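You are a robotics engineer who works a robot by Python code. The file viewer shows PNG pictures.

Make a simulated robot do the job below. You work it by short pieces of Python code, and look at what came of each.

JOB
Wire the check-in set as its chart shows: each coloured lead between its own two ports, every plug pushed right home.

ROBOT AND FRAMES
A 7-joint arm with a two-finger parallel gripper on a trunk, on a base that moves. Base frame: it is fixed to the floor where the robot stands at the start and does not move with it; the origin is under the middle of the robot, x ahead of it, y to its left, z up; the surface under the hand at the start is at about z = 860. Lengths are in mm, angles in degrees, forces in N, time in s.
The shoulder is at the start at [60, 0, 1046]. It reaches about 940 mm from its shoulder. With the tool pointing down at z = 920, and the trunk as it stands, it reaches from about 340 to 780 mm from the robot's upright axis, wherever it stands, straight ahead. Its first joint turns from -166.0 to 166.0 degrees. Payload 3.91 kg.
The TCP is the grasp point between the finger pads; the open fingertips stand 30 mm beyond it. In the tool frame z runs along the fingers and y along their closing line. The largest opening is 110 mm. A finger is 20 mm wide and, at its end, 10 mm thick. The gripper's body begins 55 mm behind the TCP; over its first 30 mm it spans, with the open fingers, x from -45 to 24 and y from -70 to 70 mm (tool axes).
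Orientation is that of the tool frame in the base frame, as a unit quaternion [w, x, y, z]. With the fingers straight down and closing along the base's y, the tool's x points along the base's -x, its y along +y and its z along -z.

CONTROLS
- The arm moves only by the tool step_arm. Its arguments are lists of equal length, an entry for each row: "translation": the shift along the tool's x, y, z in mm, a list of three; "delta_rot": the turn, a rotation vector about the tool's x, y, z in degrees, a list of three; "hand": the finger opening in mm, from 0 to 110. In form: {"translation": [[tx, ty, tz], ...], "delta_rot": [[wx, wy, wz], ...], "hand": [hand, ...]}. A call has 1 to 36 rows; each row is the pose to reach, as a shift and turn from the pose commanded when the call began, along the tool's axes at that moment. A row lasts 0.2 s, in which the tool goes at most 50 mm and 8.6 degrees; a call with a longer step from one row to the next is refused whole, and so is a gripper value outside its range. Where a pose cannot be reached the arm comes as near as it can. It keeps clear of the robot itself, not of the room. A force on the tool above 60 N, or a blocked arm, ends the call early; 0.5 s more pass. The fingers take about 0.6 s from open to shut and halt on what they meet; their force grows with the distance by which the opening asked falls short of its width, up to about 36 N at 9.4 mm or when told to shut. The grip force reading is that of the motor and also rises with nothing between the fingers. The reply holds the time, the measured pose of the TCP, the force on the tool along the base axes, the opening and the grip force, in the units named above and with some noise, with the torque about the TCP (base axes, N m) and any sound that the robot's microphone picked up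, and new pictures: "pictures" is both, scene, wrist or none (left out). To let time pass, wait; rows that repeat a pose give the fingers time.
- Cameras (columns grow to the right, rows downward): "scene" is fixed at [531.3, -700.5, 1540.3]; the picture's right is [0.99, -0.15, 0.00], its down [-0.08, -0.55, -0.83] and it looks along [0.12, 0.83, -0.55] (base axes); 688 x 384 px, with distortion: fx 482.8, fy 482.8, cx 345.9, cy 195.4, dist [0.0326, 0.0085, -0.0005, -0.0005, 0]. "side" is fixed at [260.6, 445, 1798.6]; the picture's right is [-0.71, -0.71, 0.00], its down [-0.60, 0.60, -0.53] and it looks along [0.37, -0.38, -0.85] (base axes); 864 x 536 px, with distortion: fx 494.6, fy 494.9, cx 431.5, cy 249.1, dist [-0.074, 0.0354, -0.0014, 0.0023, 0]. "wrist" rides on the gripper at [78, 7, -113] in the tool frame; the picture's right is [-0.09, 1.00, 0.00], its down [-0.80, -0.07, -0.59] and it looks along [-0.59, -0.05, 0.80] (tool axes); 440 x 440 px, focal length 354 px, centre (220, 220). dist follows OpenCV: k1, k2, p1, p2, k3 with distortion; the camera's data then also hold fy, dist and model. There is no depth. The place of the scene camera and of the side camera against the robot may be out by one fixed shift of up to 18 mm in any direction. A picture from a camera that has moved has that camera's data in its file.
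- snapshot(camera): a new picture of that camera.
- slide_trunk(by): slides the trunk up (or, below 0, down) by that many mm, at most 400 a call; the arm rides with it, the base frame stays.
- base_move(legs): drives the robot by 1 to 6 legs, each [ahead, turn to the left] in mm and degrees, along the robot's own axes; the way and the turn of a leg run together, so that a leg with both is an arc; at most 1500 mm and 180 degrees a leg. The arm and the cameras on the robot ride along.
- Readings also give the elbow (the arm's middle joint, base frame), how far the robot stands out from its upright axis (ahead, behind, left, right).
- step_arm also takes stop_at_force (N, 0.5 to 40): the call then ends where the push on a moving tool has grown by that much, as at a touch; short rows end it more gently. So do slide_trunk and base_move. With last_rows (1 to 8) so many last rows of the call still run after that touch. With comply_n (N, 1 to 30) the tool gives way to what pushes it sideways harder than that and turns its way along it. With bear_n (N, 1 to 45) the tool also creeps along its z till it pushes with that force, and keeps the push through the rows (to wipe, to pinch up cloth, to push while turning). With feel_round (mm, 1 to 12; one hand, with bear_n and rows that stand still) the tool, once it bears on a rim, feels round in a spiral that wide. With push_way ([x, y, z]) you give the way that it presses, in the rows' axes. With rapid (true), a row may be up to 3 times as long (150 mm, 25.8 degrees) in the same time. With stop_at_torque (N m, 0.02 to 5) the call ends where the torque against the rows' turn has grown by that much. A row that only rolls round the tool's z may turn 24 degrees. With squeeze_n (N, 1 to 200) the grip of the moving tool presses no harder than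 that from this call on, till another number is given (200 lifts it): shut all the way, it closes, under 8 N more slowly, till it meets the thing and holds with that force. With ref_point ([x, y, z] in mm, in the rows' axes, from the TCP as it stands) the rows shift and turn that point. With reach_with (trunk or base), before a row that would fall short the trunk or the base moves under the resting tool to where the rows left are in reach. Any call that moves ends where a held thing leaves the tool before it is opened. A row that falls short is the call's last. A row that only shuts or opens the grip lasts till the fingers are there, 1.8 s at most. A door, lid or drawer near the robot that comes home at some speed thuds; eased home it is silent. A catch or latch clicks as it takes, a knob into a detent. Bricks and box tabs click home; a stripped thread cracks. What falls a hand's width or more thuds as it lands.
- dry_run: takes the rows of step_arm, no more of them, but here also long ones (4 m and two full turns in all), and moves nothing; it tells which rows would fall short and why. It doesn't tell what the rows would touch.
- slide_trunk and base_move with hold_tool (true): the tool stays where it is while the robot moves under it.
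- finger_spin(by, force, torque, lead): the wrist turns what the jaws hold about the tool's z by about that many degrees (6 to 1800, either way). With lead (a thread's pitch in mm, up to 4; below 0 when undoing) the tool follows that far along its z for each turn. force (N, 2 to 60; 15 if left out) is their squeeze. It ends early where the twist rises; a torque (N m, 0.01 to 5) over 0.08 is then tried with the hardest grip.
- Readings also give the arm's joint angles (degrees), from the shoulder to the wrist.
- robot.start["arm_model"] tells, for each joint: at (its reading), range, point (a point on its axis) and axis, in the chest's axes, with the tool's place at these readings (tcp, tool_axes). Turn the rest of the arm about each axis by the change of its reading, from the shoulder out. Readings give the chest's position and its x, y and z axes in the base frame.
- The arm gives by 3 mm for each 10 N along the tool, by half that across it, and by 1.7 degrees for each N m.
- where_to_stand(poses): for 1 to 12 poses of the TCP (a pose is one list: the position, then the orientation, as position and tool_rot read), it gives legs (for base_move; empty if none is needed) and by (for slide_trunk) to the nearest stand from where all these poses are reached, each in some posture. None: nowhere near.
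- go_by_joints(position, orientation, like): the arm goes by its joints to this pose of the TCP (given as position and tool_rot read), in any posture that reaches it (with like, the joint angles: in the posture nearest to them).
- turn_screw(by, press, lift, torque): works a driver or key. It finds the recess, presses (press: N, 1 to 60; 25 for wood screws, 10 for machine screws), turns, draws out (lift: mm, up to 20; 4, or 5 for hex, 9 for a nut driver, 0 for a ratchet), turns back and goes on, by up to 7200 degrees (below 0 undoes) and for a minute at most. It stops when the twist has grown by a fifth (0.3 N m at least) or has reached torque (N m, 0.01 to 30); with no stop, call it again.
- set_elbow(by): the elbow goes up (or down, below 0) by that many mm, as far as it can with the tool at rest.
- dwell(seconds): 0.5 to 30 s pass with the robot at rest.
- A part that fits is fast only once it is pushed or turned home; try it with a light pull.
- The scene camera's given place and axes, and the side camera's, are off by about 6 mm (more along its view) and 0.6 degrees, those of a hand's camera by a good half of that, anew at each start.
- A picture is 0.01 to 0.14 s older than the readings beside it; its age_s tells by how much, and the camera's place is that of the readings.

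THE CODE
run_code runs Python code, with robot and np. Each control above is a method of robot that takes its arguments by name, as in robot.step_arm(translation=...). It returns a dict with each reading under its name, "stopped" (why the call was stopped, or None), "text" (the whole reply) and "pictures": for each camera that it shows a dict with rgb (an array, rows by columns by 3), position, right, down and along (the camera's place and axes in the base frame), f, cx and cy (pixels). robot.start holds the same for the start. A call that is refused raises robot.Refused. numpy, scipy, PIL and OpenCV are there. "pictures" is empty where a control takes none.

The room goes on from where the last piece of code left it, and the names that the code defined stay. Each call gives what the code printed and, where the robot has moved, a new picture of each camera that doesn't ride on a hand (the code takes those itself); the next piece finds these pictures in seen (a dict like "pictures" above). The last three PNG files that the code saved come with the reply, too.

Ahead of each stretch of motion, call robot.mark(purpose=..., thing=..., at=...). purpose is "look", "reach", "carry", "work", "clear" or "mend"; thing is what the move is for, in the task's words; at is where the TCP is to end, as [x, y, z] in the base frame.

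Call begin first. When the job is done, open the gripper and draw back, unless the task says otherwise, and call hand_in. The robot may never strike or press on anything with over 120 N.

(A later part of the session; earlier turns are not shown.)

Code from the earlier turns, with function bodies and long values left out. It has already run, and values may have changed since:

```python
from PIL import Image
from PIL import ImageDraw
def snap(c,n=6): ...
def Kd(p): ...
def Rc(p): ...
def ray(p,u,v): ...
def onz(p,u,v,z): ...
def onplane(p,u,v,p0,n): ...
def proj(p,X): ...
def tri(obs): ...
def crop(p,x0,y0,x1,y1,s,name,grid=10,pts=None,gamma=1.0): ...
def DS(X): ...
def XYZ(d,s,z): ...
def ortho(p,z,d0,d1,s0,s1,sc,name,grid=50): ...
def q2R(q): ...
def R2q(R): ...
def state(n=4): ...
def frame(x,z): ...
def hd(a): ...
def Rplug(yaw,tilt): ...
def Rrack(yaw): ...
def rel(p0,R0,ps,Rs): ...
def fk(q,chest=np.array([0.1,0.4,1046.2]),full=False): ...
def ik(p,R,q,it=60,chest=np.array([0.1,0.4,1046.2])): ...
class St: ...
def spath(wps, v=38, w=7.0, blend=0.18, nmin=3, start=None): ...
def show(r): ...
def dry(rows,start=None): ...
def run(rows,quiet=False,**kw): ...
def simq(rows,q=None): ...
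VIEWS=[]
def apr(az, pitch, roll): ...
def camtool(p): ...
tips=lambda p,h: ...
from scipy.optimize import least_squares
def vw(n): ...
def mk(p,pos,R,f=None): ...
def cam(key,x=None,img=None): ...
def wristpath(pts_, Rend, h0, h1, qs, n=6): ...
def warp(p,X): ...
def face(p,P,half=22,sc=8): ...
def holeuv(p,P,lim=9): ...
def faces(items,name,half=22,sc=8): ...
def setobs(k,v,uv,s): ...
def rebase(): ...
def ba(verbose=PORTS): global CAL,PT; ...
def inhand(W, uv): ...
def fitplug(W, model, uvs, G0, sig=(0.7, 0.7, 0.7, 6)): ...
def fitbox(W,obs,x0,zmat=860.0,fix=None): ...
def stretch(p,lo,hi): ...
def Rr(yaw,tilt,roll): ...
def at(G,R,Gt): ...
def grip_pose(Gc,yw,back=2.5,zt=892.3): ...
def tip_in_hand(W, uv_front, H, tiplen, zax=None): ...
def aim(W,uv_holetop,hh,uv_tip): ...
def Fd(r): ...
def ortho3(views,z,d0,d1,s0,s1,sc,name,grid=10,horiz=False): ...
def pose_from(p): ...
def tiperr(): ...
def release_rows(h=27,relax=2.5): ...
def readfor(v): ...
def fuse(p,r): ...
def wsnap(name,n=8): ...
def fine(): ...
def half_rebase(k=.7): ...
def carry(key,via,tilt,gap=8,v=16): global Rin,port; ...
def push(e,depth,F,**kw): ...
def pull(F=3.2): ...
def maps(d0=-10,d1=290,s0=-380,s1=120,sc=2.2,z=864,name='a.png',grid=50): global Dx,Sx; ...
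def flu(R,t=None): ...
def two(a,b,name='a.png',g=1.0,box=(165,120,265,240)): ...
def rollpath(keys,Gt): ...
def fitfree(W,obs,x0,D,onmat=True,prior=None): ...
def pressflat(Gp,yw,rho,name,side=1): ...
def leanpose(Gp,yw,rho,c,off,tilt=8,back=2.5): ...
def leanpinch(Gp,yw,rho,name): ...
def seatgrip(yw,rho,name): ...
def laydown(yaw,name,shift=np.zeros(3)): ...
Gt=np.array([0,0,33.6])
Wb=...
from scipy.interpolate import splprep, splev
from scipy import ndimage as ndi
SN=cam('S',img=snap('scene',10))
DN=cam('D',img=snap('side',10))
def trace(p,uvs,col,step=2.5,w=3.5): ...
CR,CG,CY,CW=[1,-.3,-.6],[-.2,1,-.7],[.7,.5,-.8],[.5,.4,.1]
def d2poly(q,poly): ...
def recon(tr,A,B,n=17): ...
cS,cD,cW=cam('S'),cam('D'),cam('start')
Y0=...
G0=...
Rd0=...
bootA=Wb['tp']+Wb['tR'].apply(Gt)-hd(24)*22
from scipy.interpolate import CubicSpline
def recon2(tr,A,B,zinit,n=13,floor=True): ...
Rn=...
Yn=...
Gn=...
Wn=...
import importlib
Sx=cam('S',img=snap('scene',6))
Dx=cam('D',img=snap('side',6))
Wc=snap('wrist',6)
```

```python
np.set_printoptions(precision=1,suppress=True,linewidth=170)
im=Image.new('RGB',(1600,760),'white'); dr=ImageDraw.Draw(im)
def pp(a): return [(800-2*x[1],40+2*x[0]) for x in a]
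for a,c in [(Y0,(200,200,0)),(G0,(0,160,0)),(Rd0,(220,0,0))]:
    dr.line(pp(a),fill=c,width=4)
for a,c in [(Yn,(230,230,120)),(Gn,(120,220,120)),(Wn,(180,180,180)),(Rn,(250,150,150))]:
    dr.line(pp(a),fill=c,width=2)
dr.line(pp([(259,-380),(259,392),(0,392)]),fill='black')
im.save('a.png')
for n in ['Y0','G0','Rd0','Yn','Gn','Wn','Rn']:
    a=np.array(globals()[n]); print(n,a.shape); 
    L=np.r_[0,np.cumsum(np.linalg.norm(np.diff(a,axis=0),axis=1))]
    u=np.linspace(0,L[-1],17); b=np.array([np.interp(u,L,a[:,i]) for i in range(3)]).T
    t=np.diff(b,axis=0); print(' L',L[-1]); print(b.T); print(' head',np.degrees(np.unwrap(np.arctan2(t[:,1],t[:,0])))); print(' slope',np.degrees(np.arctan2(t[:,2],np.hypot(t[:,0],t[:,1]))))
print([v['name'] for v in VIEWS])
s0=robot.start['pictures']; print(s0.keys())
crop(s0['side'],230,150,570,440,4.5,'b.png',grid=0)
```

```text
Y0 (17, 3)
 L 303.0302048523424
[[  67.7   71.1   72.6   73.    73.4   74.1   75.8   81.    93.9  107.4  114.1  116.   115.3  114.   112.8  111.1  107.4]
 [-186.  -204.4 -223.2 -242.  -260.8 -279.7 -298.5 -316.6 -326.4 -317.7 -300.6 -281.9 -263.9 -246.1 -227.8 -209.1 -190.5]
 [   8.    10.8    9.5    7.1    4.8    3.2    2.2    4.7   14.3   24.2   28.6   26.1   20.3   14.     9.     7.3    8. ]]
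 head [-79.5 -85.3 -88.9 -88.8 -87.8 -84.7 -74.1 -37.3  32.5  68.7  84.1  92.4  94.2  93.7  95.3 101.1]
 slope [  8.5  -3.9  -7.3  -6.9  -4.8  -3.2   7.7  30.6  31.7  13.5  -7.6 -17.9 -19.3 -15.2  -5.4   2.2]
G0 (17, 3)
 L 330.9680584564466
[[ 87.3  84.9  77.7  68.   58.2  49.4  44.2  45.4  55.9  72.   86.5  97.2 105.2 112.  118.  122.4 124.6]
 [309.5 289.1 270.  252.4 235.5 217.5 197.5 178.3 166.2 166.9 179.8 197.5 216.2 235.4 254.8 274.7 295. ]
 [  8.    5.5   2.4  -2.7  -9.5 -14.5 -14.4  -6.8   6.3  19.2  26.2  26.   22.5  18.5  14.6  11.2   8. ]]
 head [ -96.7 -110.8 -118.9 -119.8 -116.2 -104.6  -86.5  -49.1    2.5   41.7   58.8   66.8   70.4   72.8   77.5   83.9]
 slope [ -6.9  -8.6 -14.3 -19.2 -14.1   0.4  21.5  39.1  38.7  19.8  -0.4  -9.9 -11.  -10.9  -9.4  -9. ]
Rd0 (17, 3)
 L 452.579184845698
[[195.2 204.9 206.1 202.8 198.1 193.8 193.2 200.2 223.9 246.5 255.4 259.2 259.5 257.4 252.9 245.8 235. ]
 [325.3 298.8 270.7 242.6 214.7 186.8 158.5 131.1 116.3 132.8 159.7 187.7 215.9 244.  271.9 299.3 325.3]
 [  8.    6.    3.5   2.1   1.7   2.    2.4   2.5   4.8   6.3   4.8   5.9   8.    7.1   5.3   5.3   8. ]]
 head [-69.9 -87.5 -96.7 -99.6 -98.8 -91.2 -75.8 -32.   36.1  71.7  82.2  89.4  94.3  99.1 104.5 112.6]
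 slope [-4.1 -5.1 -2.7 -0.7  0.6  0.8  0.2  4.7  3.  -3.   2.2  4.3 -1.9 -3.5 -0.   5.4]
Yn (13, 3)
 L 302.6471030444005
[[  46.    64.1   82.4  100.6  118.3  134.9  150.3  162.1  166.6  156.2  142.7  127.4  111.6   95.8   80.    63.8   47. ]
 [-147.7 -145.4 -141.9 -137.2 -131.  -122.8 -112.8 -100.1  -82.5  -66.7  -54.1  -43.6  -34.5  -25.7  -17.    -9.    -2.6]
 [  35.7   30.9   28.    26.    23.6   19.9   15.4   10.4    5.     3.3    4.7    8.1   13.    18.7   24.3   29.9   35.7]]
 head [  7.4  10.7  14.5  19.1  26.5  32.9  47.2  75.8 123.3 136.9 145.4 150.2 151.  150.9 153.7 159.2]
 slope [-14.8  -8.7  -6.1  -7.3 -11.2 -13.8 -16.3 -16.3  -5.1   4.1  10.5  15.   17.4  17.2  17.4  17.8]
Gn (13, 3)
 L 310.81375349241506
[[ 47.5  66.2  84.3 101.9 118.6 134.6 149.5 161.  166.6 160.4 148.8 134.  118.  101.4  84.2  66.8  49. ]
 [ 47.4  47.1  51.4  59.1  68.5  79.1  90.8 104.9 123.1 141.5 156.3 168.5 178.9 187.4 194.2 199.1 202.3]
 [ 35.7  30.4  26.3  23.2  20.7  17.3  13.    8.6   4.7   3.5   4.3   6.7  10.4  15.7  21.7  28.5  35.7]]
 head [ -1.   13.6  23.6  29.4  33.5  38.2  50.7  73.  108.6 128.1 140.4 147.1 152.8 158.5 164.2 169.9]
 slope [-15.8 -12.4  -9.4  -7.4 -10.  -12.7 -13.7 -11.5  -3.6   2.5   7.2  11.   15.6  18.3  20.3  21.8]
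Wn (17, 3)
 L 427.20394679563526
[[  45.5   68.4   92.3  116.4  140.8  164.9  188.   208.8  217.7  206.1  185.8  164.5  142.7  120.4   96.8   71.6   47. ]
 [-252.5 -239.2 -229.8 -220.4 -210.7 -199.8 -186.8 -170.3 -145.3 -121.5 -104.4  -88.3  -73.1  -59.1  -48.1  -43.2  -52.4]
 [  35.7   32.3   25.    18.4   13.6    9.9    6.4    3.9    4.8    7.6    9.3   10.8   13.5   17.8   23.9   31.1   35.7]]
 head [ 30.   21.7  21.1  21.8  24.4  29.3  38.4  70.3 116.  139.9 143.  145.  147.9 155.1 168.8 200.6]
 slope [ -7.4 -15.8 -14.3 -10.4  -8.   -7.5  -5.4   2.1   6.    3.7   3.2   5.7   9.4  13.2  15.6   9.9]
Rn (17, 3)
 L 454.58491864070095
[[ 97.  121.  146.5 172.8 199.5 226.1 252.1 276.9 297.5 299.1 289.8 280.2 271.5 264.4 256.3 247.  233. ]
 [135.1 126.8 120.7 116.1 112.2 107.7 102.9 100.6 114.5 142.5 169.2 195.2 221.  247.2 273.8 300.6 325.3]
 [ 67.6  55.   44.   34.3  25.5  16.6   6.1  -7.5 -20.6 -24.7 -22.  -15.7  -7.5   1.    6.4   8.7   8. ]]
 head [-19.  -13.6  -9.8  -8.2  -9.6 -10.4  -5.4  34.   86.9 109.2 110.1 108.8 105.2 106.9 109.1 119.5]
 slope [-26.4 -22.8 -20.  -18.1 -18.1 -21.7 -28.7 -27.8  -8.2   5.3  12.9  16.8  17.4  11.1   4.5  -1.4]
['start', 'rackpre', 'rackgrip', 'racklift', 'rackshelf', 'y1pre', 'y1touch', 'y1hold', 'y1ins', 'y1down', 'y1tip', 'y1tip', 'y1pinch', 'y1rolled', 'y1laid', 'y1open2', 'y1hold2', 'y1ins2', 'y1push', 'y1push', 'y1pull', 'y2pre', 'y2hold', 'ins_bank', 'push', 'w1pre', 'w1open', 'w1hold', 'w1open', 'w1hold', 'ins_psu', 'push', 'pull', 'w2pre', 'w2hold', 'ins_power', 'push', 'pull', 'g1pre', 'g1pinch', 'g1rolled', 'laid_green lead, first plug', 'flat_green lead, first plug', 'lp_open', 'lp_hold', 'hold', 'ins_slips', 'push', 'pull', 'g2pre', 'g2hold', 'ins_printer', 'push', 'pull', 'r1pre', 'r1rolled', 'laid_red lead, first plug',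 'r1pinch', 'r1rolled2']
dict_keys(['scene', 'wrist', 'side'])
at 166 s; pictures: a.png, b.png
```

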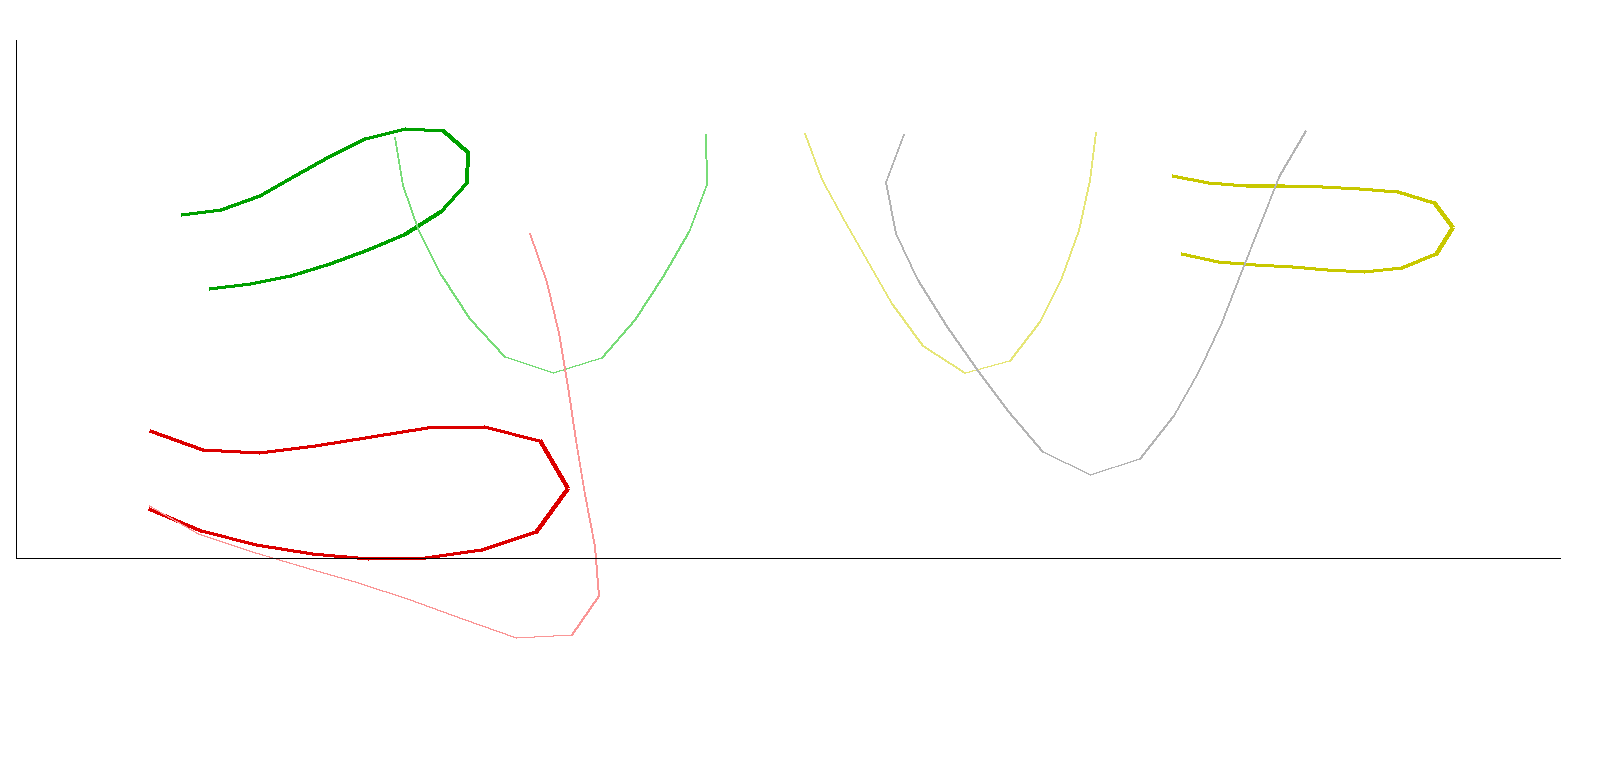

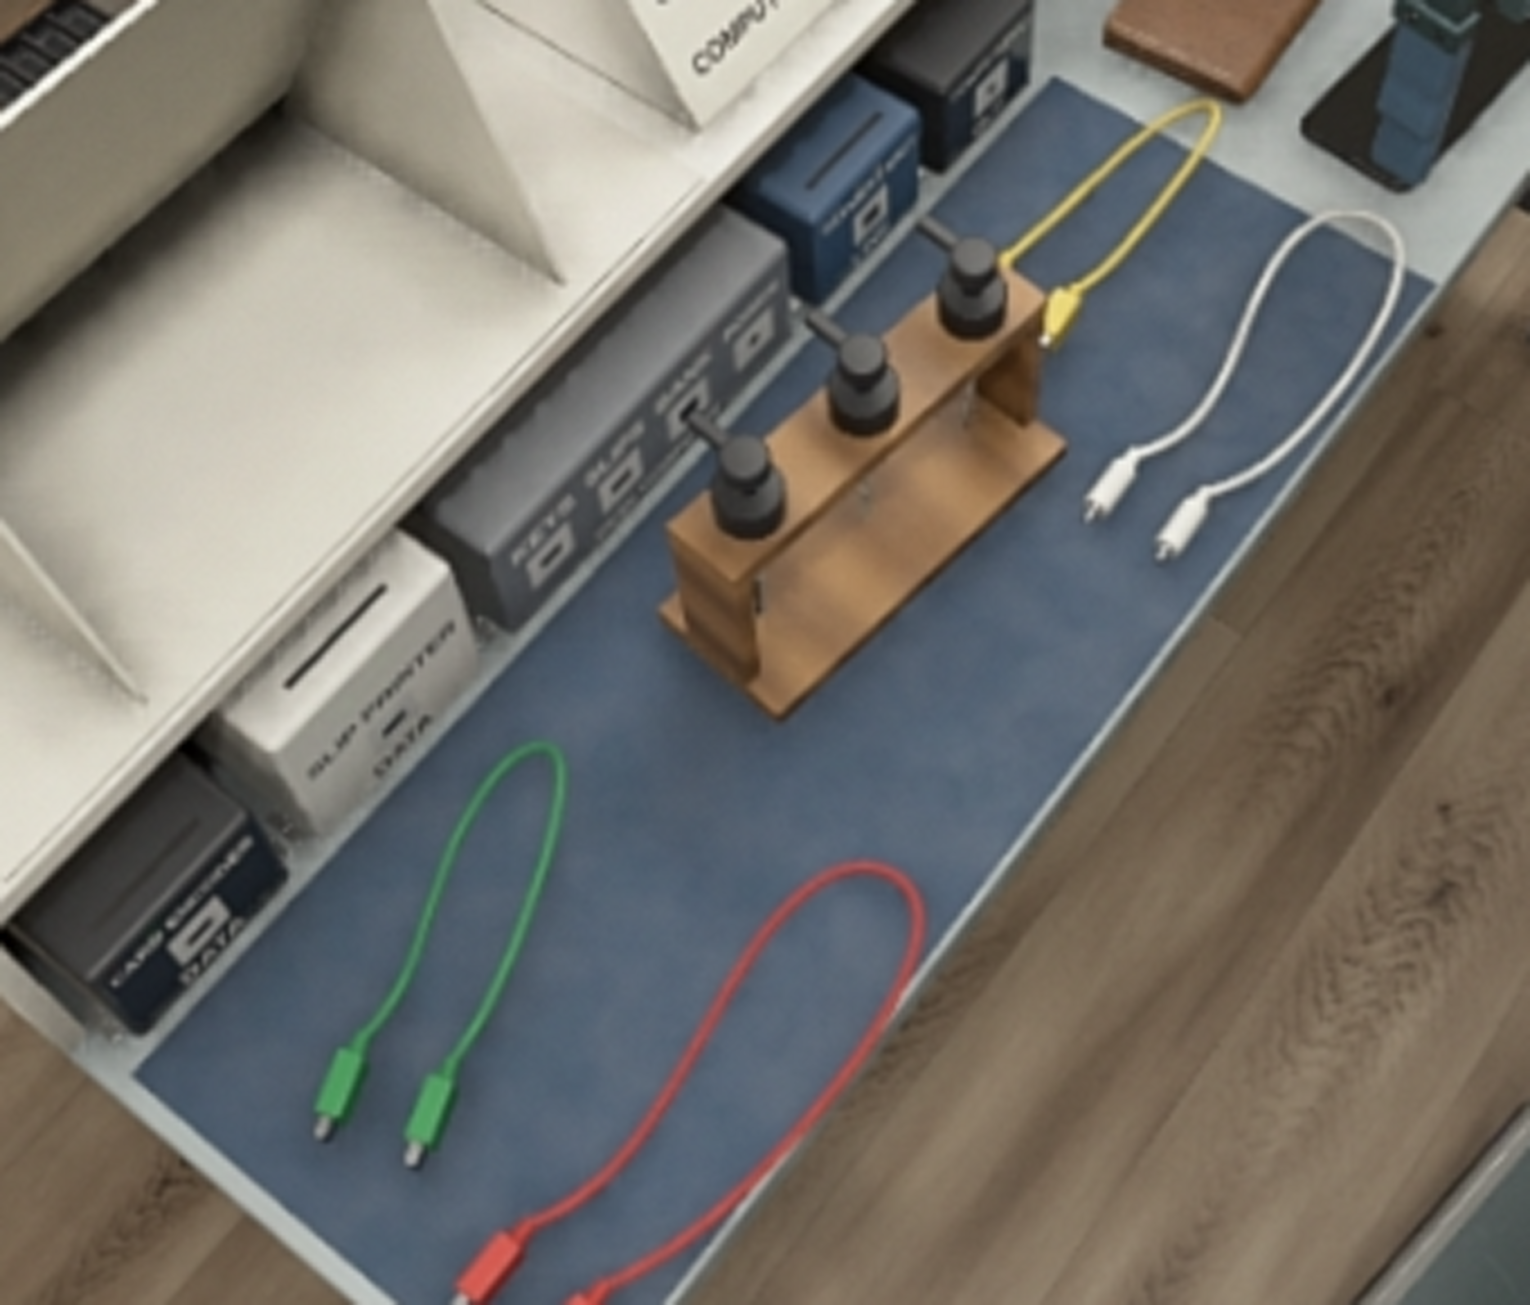

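```python
VN={v['name']:v for v in VIEWS}
names=['y1pre','y1rolled','y1laid','y2pre','g1pre','g1rolled','laid_green lead, first plug','flat_green lead, first plug','g2pre','r1pre','r1rolled','laid_red lead, first plug']
ims=[]
for n in names:
    v=VN[n]; im=Image.fromarray(v['rgb'].astype(np.uint8)); ImageDraw.Draw(im).text((5,420),n,fill='yellow'); ims.append(np.array(im))
    f,l,u=flu(v['tR']); print(n,DS(v['tp']),'yaw',np.degrees(np.arctan2(f[1],f[0])).round())
Image.fromarray(np.concatenate([np.concatenate(ims[i*4:i*4+4],1) for i in range(3)],0)).save('a.png')
crop(s0['scene'],230,150,500,384,5.5,'b.png',grid=0)
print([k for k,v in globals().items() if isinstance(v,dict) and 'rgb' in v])
```

```text
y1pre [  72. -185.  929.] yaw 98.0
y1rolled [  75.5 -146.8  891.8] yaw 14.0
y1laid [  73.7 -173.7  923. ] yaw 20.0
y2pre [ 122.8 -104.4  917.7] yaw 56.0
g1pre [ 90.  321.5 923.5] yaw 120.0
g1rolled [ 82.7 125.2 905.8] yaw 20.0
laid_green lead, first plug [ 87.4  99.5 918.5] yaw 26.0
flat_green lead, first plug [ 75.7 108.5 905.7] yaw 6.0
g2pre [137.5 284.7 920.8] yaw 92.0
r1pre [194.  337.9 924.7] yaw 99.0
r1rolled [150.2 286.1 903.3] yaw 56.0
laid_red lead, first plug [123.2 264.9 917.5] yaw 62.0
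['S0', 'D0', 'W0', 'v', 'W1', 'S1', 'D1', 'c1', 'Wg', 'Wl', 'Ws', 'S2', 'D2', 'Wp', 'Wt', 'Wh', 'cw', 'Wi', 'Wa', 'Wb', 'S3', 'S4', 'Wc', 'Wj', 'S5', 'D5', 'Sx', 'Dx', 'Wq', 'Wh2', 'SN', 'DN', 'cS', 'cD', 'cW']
at 166 s; pictures: a.png, b.png
```

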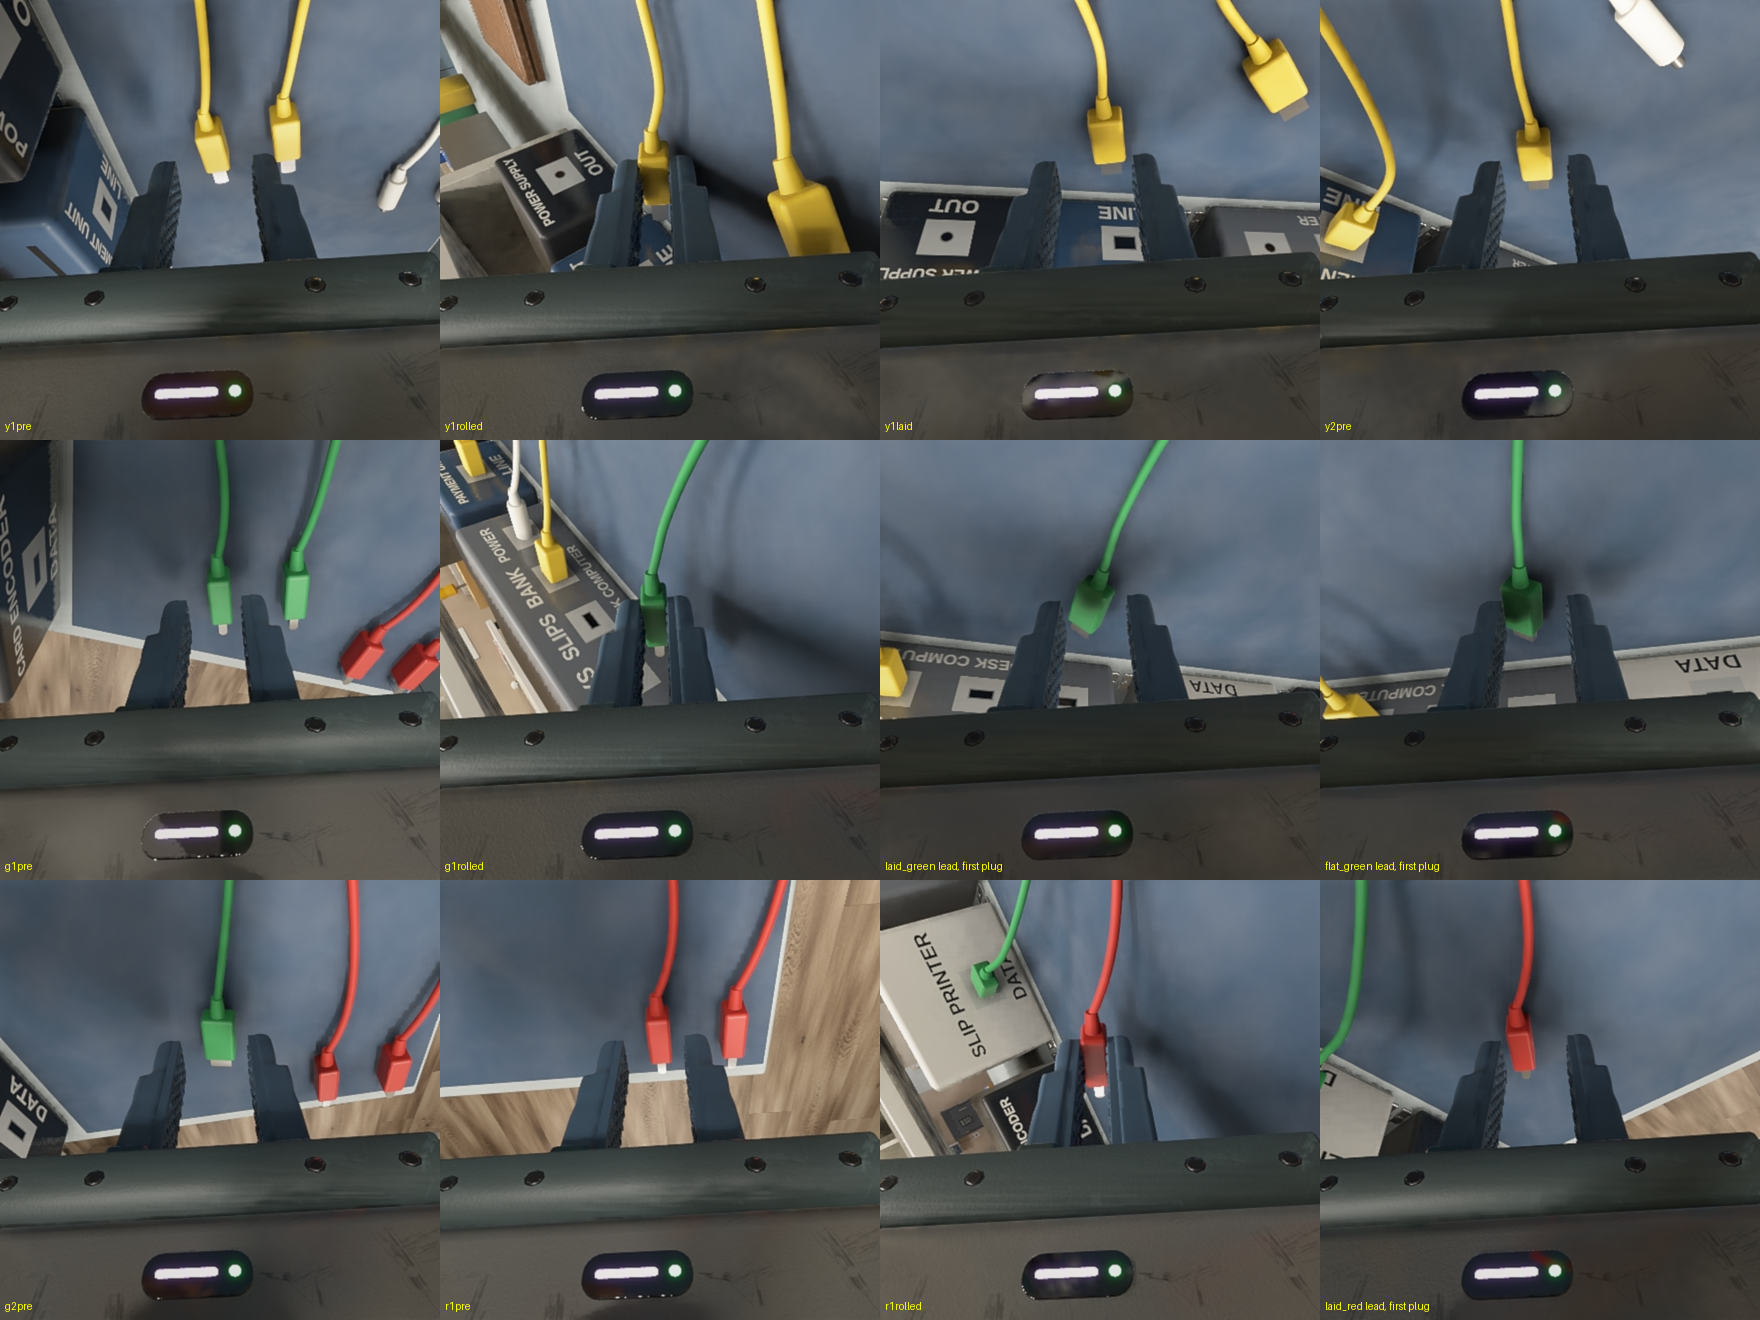

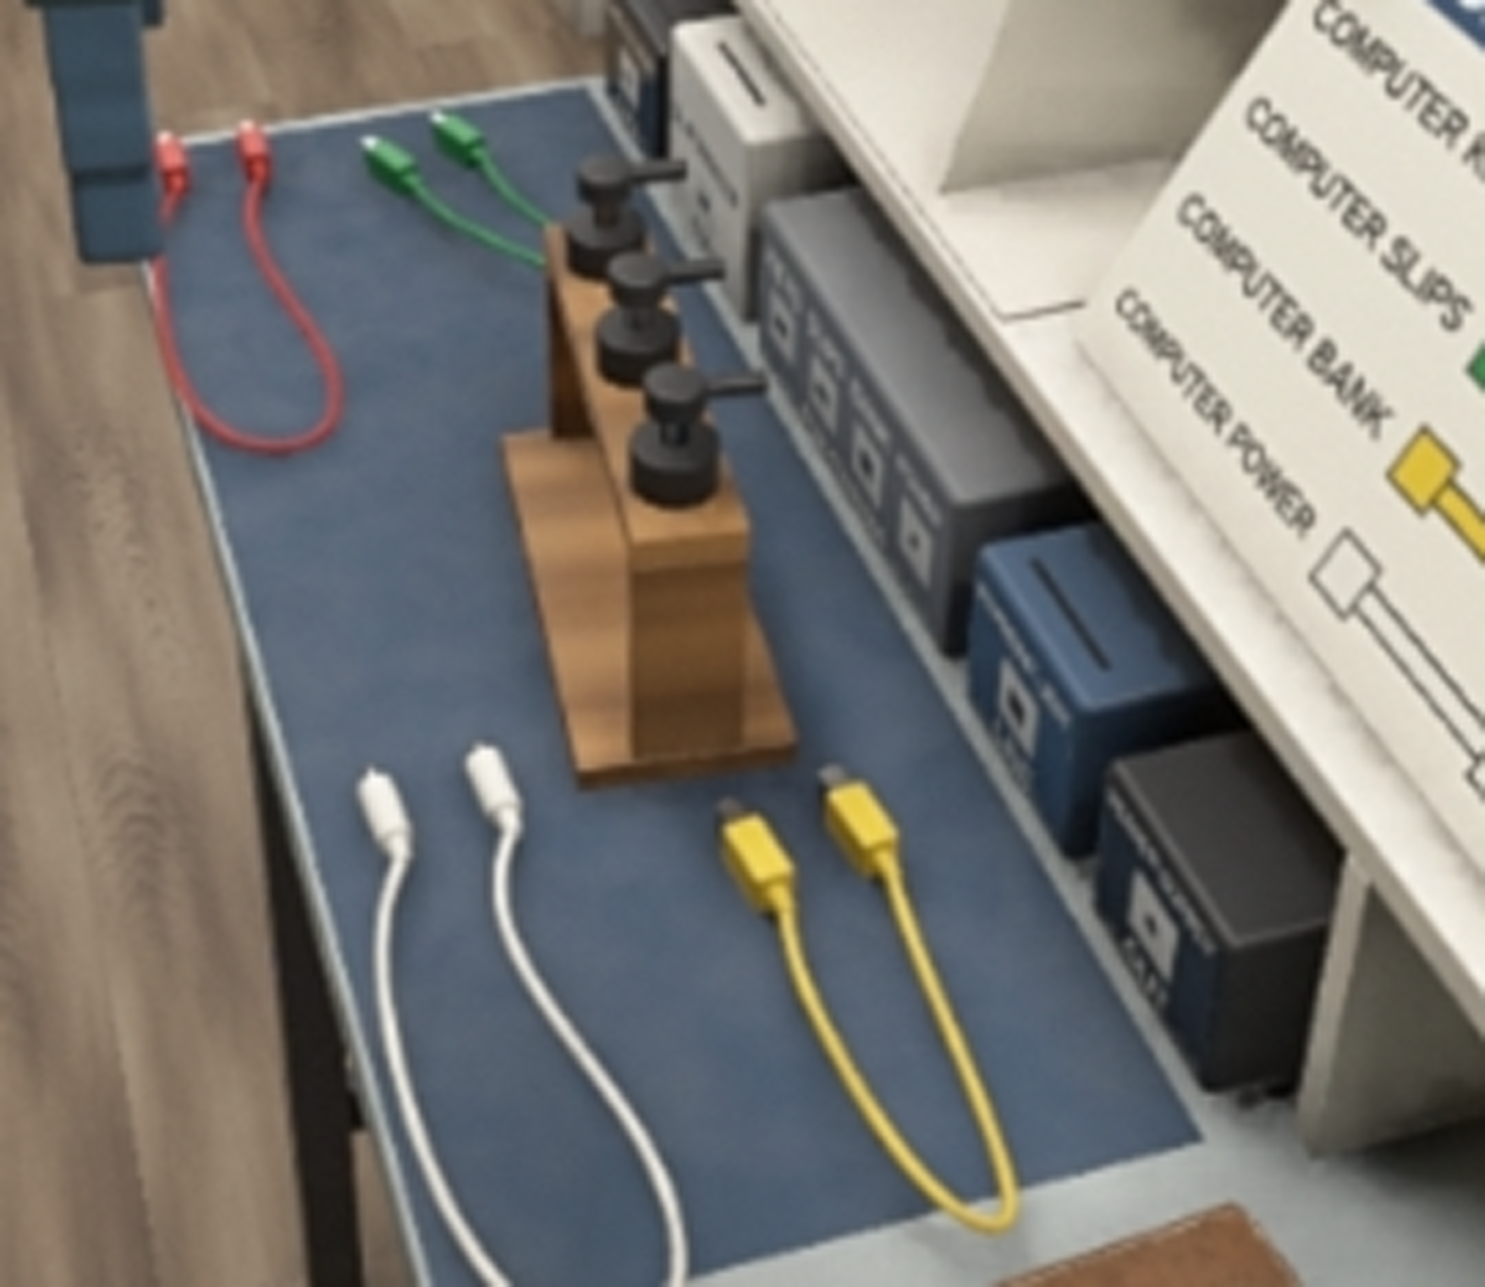

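```python
names=['start','rackpre','rackgrip','y1ins','y1pinch','w1pre','w2pre','r1pinch']
ims=[]
for n in names:
    v=VN[n]; im=Image.fromarray(v['rgb'].astype(np.uint8)); ImageDraw.Draw(im).text((5,420),n,fill='yellow'); ims.append(np.array(im))
Image.fromarray(np.concatenate([np.concatenate(ims[i*4:i*4+4],1) for i in range(2)],0)).save('a.png')
cS0=cam('S',img=s0['scene']);cD0=cam('D',img=s0['side'])
ortho3([cS0,cD0],862.5,20,280,-400,400,2.0,'b.png',grid=50,horiz=False)
```

```text
at 166 s; pictures: a.png, b.png
```

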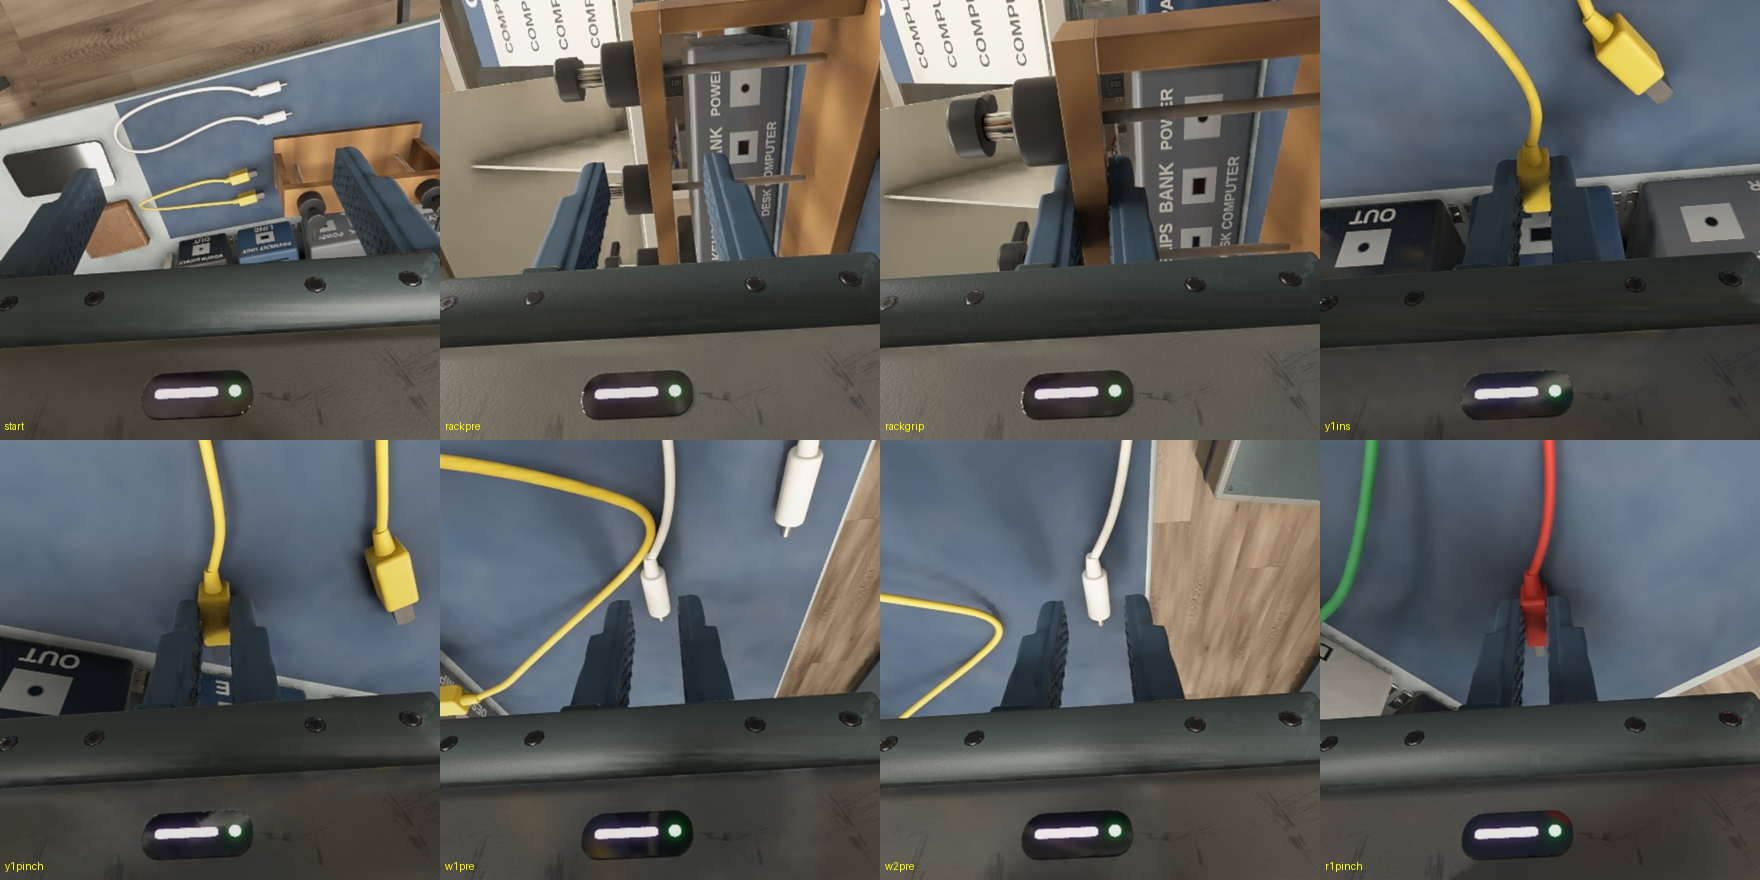

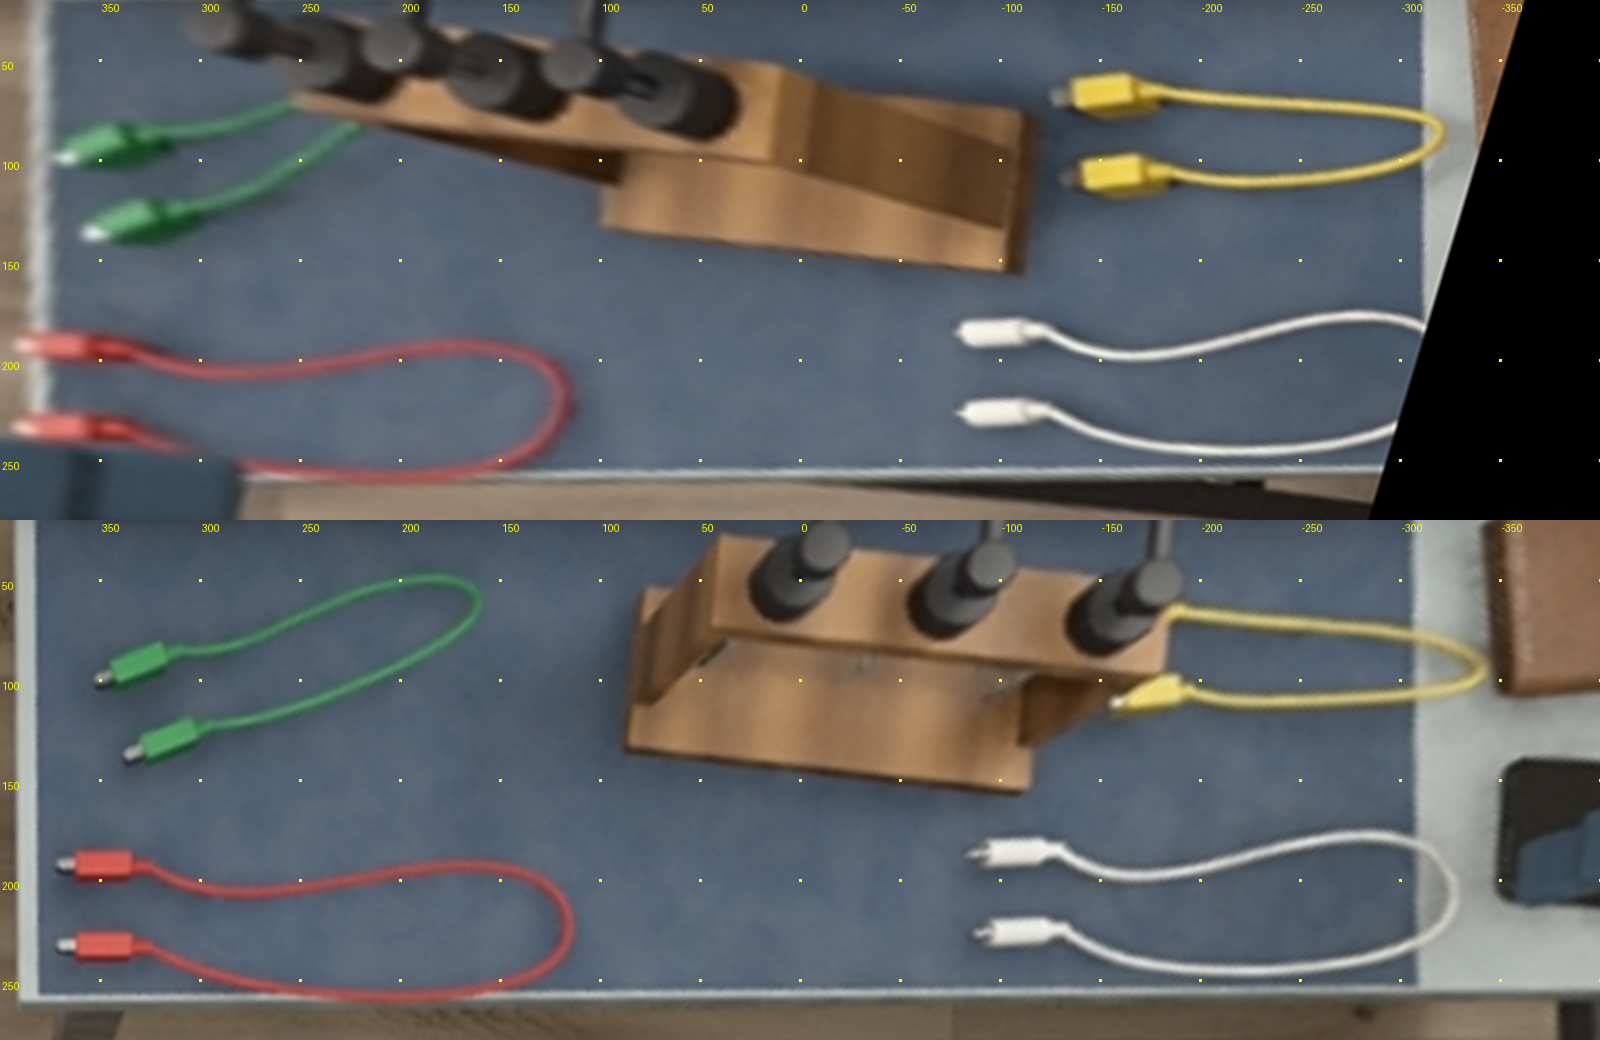

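```python
from scipy.interpolate import CubicSpline
from scipy.spatial.transform import Rotation as Rot, Slerp
import time
def skew(v):
    v=np.asarray(v); S=np.zeros(v.shape[:-1]+(3,3)); S[...,0,1]=-v[...,2];S[...,0,2]=v[...,1];S[...,1,0]=v[...,2];S[...,1,2]=-v[...,0];S[...,2,0]=-v[...,1];S[...,2,1]=v[...,0]; return S
def PF(yaw,roll,pitch=0): # plug frame in desk axes (x=-d,y=s); yaw base deg; roll 0 flat, +90 on edge (rolled right)
    return Rot.from_euler('ZYX',[yaw-8.35,pitch,roll],degrees=True).as_matrix()
def dsk(a): return np.array(a,float)*[-1,1,1]
def resamp(a,n):
    a=np.array(a,float); L=np.r_[0,np.cumsum(np.linalg.norm(np.diff(a,axis=0),axis=1))]; b=CubicSpline(L,a)(np.linspace(0,L[-1],400)); L=np.r_[0,np.cumsum(np.linalg.norm(np.diff(b,axis=0),axis=1))]
    return np.array([np.interp(np.linspace(0,L[-1],n+1),L,b[:,i]) for i in range(3)]).T
BO=23.0
PLP=np.array([[BO+a*13.7,b*8.2,c*5.45] for a in(-1,1) for b in(-1,1) for c in(-1,1)]+[[BO+22.7,b*6.2,c*2.3] for b in(-1,1) for c in(-1,1)]+[[BO,0,0]])
class Rod:
    # units: mm; cable weight 1 per mm. state: x0 (boot end A), Q[i] rotation of each body from its rest attitude
    def __init__(s,X,FA,FB,EI,mp,mu=.6,gj=1.0):
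        s.seg=np.diff(X,axis=0); s.n=len(s.seg); s.l=np.linalg.norm(s.seg,axis=1).mean(); s.FA,s.FB=FA,FB; s.EI,s.mp,s.mu,s.gj=EI,mp,mu,gj
        s.x0=X[0].copy(); s.Q=np.tile(np.eye(3),(s.n+2,1,1)); s.hold={}; s.edge=259; s.obst=None
        t=s.seg/s.l; s.tj=np.r_[t[:1],(t[1:]+t[:-1])/2,t[-1:]]; s.tj/=np.linalg.norm(s.tj,axis=1)[:,None]
        n=s.n; k=len(PLP); s.w=np.r_[np.full(n+1,s.l),np.zeros(2*k)]; s.w[[0,n]]/=2; s.w[n+k]=mp; s.w[n+2*k]=mp; s.rad=np.r_[np.full(n+1,2.2),np.zeros(2*k)]; s.rad[[0,n]]=3.7
        s.anch=s.pts()[:,:2].copy()
    def copy(s):
        import copy; return copy.deepcopy(s)
    def nodes(s): return s.x0+np.r_[[np.zeros(3)],np.cumsum(np.einsum('ijk,ik->ij',s.Q[1:-1],s.seg),0)]
    def plug(s,e):
        X=s.nodes(); F=s.Q[0]@s.FA if e=='A' else s.Q[-1]@s.FB; return (X[0] if e=='A' else X[-1])+F[:,0]*BO,F
    def pts(s):
        X=s.nodes(); return np.r_[X,X[0]+PLP@(s.Q[0]@s.FA).T,X[-1]+PLP@(s.Q[-1]@s.FB).T]
    def info(s,e):
        c,F=s.plug(e); y,p,r=Rot.from_matrix(F).as_euler('ZYX',degrees=True); return np.r_[dsk(c),y+8.35,p,r]
    def step(s,damp=.15):
        n=s.n; P=s.pts(); m=len(P); k=len(PLP); D=3*(n+3); X=P[:n+1]
        J=np.zeros((m,3,n+3,3)); J[:,:,0,:]=np.eye(3); S=-skew(np.diff(X,axis=0))
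        for j in range(n): J[j+1:n+1,:,j+2,:]=S[j]; J[n+1+k:,:,j+2,:]=S[j]
        J[n+1:n+1+k,:,1,:]=-skew(P[n+1:n+1+k]-X[0]); J[n+1+k:,:,n+2,:]=-skew(P[n+1+k:]-X[-1]); J=J.reshape(m,3,D)
        f=np.zeros((m,3)); f[:,2]=-s.w; K=np.zeros((m,3,3))+np.eye(3)*(damp*(s.w+3))[:,None,None]
        ov=np.maximum(-P[:,0]-s.edge,0); gz=-(ov/8)**3; pen=s.rad+gz-P[:,2]; kc=6*s.mp; kt=2*s.mp
        N=np.maximum(pen,0)*kc; f[:,2]+=N; K[:,2,2]+=kc*np.where(pen>0,1,np.exp(np.minimum(pen,0)/.08)*.5)
        dv=P[:,:2]-s.anch; a=np.linalg.norm(dv,axis=1)+1e-9; lim=s.mu*N/kt; sl=a>lim; dv[sl]*=(lim/a)[sl,None]; s.anch=P[:,:2]-dv
        f[:,:2]-=kt*dv; kk=np.where(sl,kt*lim/a,kt); K[:,0,0]+=kk;K[:,1,1]+=kk
        g=np.einsum('mid,mi->d',J,f); H=J.reshape(-1,D).T@np.einsum('mij,mjd->mid',K,J).reshape(-1,D)
        e=Rot.from_matrix(np.einsum('iba,ibc->iac',s.Q[:-1],s.Q[1:])).as_rotvec(); kj=s.EI/s.l
        e=e+(s.gj-1)*s.tj*np.sum(e*s.tj,1)[:,None]; M=kj*np.einsum('iab,ib->ia',s.Q[:-1],e); s.M=M
        G=g.reshape(-1,3); G[1:-1]+=M; G[2:]-=M
        Lp=np.zeros((n+3,n+3)); i=np.arange(1,n+2); Lp[i,i]+=1;Lp[i+1,i+1]+=1;Lp[i,i+1]-=1;Lp[i+1,i]-=1; H+=np.kron(Lp,np.eye(3))*kj*max(1,s.gj)
        for en,(c,F) in s.hold.items():
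            ip,ib=(n+k,1) if en=='A' else (n+2*k,n+2); kh=50*s.mp; Fc=s.Q[ib-1]@(s.FA if en=='A' else s.FB)
            g+=kh*J[ip].T@(c-P[ip]); H+=kh*J[ip].T@J[ip]; kr=300*kj
            g[3*ib:3*ib+3]+=kr*Rot.from_matrix(F@Fc.T).as_rotvec(); H[3*ib:3*ib+3,3*ib:3*ib+3]+=kr*np.eye(3)
        dq=np.linalg.solve(H,g); dP=J@dq; mx=np.abs(dP).max(); al=min(1,2.5/mx)
        hit=(pen<0)&(pen-al*dP[:,2]>.15)
        if hit.any(): al=min(al,((pen[hit]-.15)/dP[hit,2]).min())
        dq*=al; s.x0=s.x0+dq[:3]; s.Q=Rot.from_rotvec(dq[3:].reshape(-1,3)).as_matrix()@s.Q; return mx
    def settle(s,it=200,tol=.004):
        for i in range(it):
            if s.step()<tol and i>5: break
        return s
    def move(s,tg,n=None):
        a={e:s.plug(e) for e in tg}; n=n or int(max(max(np.linalg.norm(tg[e][0]-a[e][0])/1.5,np.degrees(Rot.from_matrix(tg[e][1]@a[e][1].T).magnitude())/1.5) for e in tg))+3
        sl={e:Slerp([0,1],Rot.from_matrix([a[e][1],tg[e][1]]))(np.linspace(0,1,n+1)).as_matrix() for e in tg}
        for i in range(1,n+1):
            for e in tg: s.hold[e]=(a[e][0]+(tg[e][0]-a[e][0])*i/n,sl[e][i])
            s.step()
        return s.settle(25)
    def go(s,e,*keys):
        for d,ss,h,y,r in keys: s.move({e:(dsk([d,ss,h]),PF(y,r))})
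        return s
    def free(s,e): s.hold.pop(e,None); return s.settle(300)
def shape_err(rod,ref):
    X=dsk(rod.nodes()); Y=resamp(ref,rod.n); return np.sqrt(np.mean((X-Y)**2,0))
Rf=np.array(Rd0).copy(); Rf[:,2]=8.2; XR=dsk(resamp(Rf,16))
t0=time.time()
for Lg in [80,120,170]:
  for mp in [250,600]:
    r_=Rod(XR,PF(98,90),PF(98,90),Lg**3,mp).settle(100)
    r_.go('A',(190,340,25,95,90),(140,290,30,56,35),(112,278,11,62,34)).free('A'); a1=r_.info('A')
    r_.go('A',(105,265,40,55,60),(75,140,68,24,6)).settle(150)
    print(Lg,mp,'laid',a1,'B',r_.info('B'),'err',shape_err(r_,Rn),round(time.time()-t0,1))
print(dsk(r_.nodes()).T)
```

```text
80 250 laid [105.9 274.    8.1  50.3  -0.1  89.7] B [235.6 348.    8.2 101.6  -0.2  89.6] err [9.8 5.1 8.5] 0.2
80 600 laid [105.7 273.8   8.2  57.7  -0.   89.9] B [234.7 347.9   8.2 100.4  -0.1  89.9] err [7.3 4.4 8.1] 0.4
120 250 laid [105.2 272.8   8.2  57.9  -0.6  89.1] B [238.1 344.1  10.1  98.5   1.8  58.1] err [2.2 5.9 6.1] 0.6
120 600 laid [105.7 273.7   8.2  61.4  -0.1  89.8] B [235.  347.    8.2  98.5  -0.   89.5] err [2.4 3.8 4. ] 0.7
170 250 laid [106.9 278.7   8.5  62.9  -1.6  89.3] B [225.6 332.2  10.4  92.8   6.2  34. ] err [ 7.2 12.7 25.1] 0.9
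170 600 laid [105.6 275.9   8.2  59.8  -0.2  89.7] B [239.5 344.1  10.3  92.8   4.5  38.3] err [ 5.9  7.1 21.1] 1.1
[[ 97.2 122.8 150.6 178.8 207.  234.8 262.2 288.1 305.8 303.3 292.8 283.1 274.7 267.1 259.5 251.4 241.7]
 [133.8 131.4 129.1 126.2 122.2 116.6 110.1 104.5 110.8 133.7 159.7 186.4 213.5 240.8 268.1 295.2 321.2]
 [ 68.   56.3  51.3  49.7  49.   48.   44.1  34.6  14.8   0.   -3.4  -3.2  -1.3   1.1   3.1   6.2  12.1]]
at 166 s; pictures: none, as the robot has not moved
```

```python
def flat(a,h=8.2): b=np.array(a,float).copy(); b[:,2]=h; return b
# green start shape from the ortho map
G0f=np.array([[87,310,8],[86,290,8],[81,270,8],[70,245,8],[58,220,8],[50,195,8],[50,175,8],[62,161,8],[78,174,8],[92,198,8],[104,222,8],[115,248,8],[122,272,8],[124.6,295,8]],float)
Y0f=np.array([[67.7,-186,8],[70,-210,8],[71.5,-240,8],[73,-270,8],[76,-300,8],[81,-320,8],[92,-331,8],[103,-318,8],[108,-298,8],[111,-270,8],[112,-240,8],[111,-210,8],[107.4,-190.5,8]],float)
for Lg in [100,120,140]:
  for mp in [250,400,600,1000]:
    y=Rod(dsk(resamp(flat(Y0f),12)),PF(98,90),PF(98,90),Lg**3,mp).settle(100)
    y.go('A',(68,-165,20,95,90),(60,-165,20,20,90),(62,-170,25,14,60),(62,-172,10.5,14,35)).free('A'); ya,yb=y.info('A'),y.info('B')
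    y.go('A',(62,-170,5.5,18,0),(50,-150,36,8,0),(23,-147.7,35.7,8.35,0)); yb2=y.info('B'); y.go('B',(90,-60,30,30,0),(24,-2.6,35.7,8.35,0)).settle(100)
    g=Rod(dsk(resamp(flat(G0f),12)),PF(120,90),PF(120,90),Lg**3,mp).settle(100)
    g.go('A',(92,325,30,118,90),(75,200,40,60,70),(70,100,25,20,35),(70,100,10.5,20,35)).free('A'); ga,gb=g.info('A'),g.info('B')
    g.go('A',(66,108,5.5,6,0),(50,50,36,8,0),(24,47.4,35.7,8.35,0)); gb2=g.info('B'); g.go('B',(90,250,30,50,0),(26,202.3,35.7,8.35,0)).settle(100)
    print(Lg,mp,'Y',ya[5].round(),yb[5].round(),yb2[[0,1,3,5]],shape_err(y,Yn),'| G',ga[[3,5]],gb[5].round(),gb2[[0,1,3,5]],shape_err(g,Gn))
    if Lg==120 and mp==600: print(dsk(g.nodes()).T); print(Gn.T); print(dsk(y.nodes()).T); print(Yn.T)
```

```text
100 250 Y 0.0 0.0 [ 114.5 -136.7   73.7    0.3] [ 5.1 11.   3.9] | G [ 21.2 -90.1] -90.0 [112.7 180.6  77.1  25. ] [ 3.9 10.9  5.5]
100 400 Y 0.0 0.0 [ 119.5 -152.9   76.8    0.2] [ 5.1 11.   3.9] | G [ -1.3 -90. ] -90.0 [102.3 214.7  66.1  35.5] [ 3.9 10.9  5.5]
100 600 Y 90.0 90.0 [ 122.3 -156.5   72.8    0.2] [ 5.1 11.   3.9] | G [-22.6 -90. ] -90.0 [114.3 250.6  75.   17.6] [ 3.9 10.9  5.5]
100 1000 Y 0.0 90.0 [ 120.7 -161.1   77.9    0.1] [ 5.1 11.   3.9] | G [-29.1 -90. ] -90.0 [128.8 279.   84.3   0.3] [ 3.9 10.9  5.5]
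120 250 Y 90.0 90.0 [  92.8 -101.    66.5    0.7] [ 5.2 11.1  4.3] | G [32.2 89.6] 90.0 [120.7 176.4  70.8  35.2] [ 3.9 11.1  6. ]
120 400 Y 90.0 90.0 [ 108.8 -123.    66.8    0.3] [ 5.2 11.1  4.3] | G [17.7  0.1] 0.0 [125.9 192.6  73.3  34.2] [ 3.9 11.1  6. ]
120 600 Y 0.0 7.0 [ 117.1 -140.7   57.5    0.2] [ 5.2 11.1  4.3] | G [ 9.2 89.9] 90.0 [125.1 230.9  77.2  40.7] [ 3.9 11.1  6. ]
[[ 47.   70.2  92.5 114.3 136.4 159.  173.7 155.2 133.  112.8  93.   71.8  49. ]
 [ 47.4  56.4  69.9  84.2  98.1 110.7 123.9 135.8 149.  164.6 180.4 194.  202.2]
 [ 35.7  27.7  25.9  27.7  28.7  25.    9.3   2.2   6.6  12.4  18.6  26.   35.7]]
[[ 47.5  72.4  96.3 118.8 140.3 159.3 166.6 158.5 139.7 118.2  95.9  72.7  49. ]
 [ 47.4  47.   56.   68.6  82.8  99.3 123.1 147.2 164.9 178.8 190.2 198.1 202.3]
 [ 35.7  28.6  24.   20.6  16.1   9.8   4.7   3.1   5.4  10.4  17.4  26.   35.7]]
[[  46.    69.2   90.3  110.2  130.1  151.1  167.9  149.4  128.   108.6   89.6   69.3   47. ]
 [-147.7 -139.4 -126.5 -111.8  -97.2  -84.7  -73.3  -62.5  -50.9  -37.1  -22.9  -10.4   -2.6]
 [  35.7   32.6   30.6   29.    26.5   22.2    9.1    2.2    7.1   14.    21.3   28.1   35.7]]
[[  46.    70.3   95.   118.9  141.3  160.9  166.6  153.   133.   111.8   90.6   69.6   47. ]
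 [-147.7 -144.6 -139.1 -130.9 -119.6 -104.9  -82.5  -61.9  -46.8  -34.6  -22.9  -11.2   -2.6]
 [  35.7   29.2   26.8   23.5   18.5   11.8    5.     2.8    6.4   12.9   20.5   28.    35.7]]
120 1000 Y 0.0 0.0 [ 121.9 -150.4   55.6    0.1] [ 5.2 11.1  4.3] | G [-4.4 89.9] 90.0 [124.9 295.4  89.1  89.8] [ 3.9 11.1  6. ]
140 250 Y 90.0 90.0 [ 67.9 -93.8  54.7   0.3] [ 5.  11.3  6. ] | G [17.7 89.5] 90.0 [127.1 206.7  81.5  37.8] [ 3.9 11.2  6.3]
140 400 Y 90.0 90.0 [  84.8 -102.1   60.1    0.3] [ 5.  11.3  6. ] | G [ 9.8 89.7] 90.0 [129.7 225.   84.7  39.6] [ 3.9 11.2  6.3]
140 600 Y 90.0 90.0 [ 100.4 -114.7   65.7    0.2] [ 5.  11.3  6. ] | G [ 2.5 89.8] 90.0 [131.6 252.   89.5  45.2] [ 3.9 11.2  6.3]
140 1000 Y 0.0 4.0 [ 114.1 -136.3   49.7    0.2] [ 5.  11.3  6. ] | G [-10.4  89.9] 90.0 [127.1 290.3  92.3  89.8] [ 3.9 11.2  6.3]
at 166 s; pictures: none, as the robot has not moved
```

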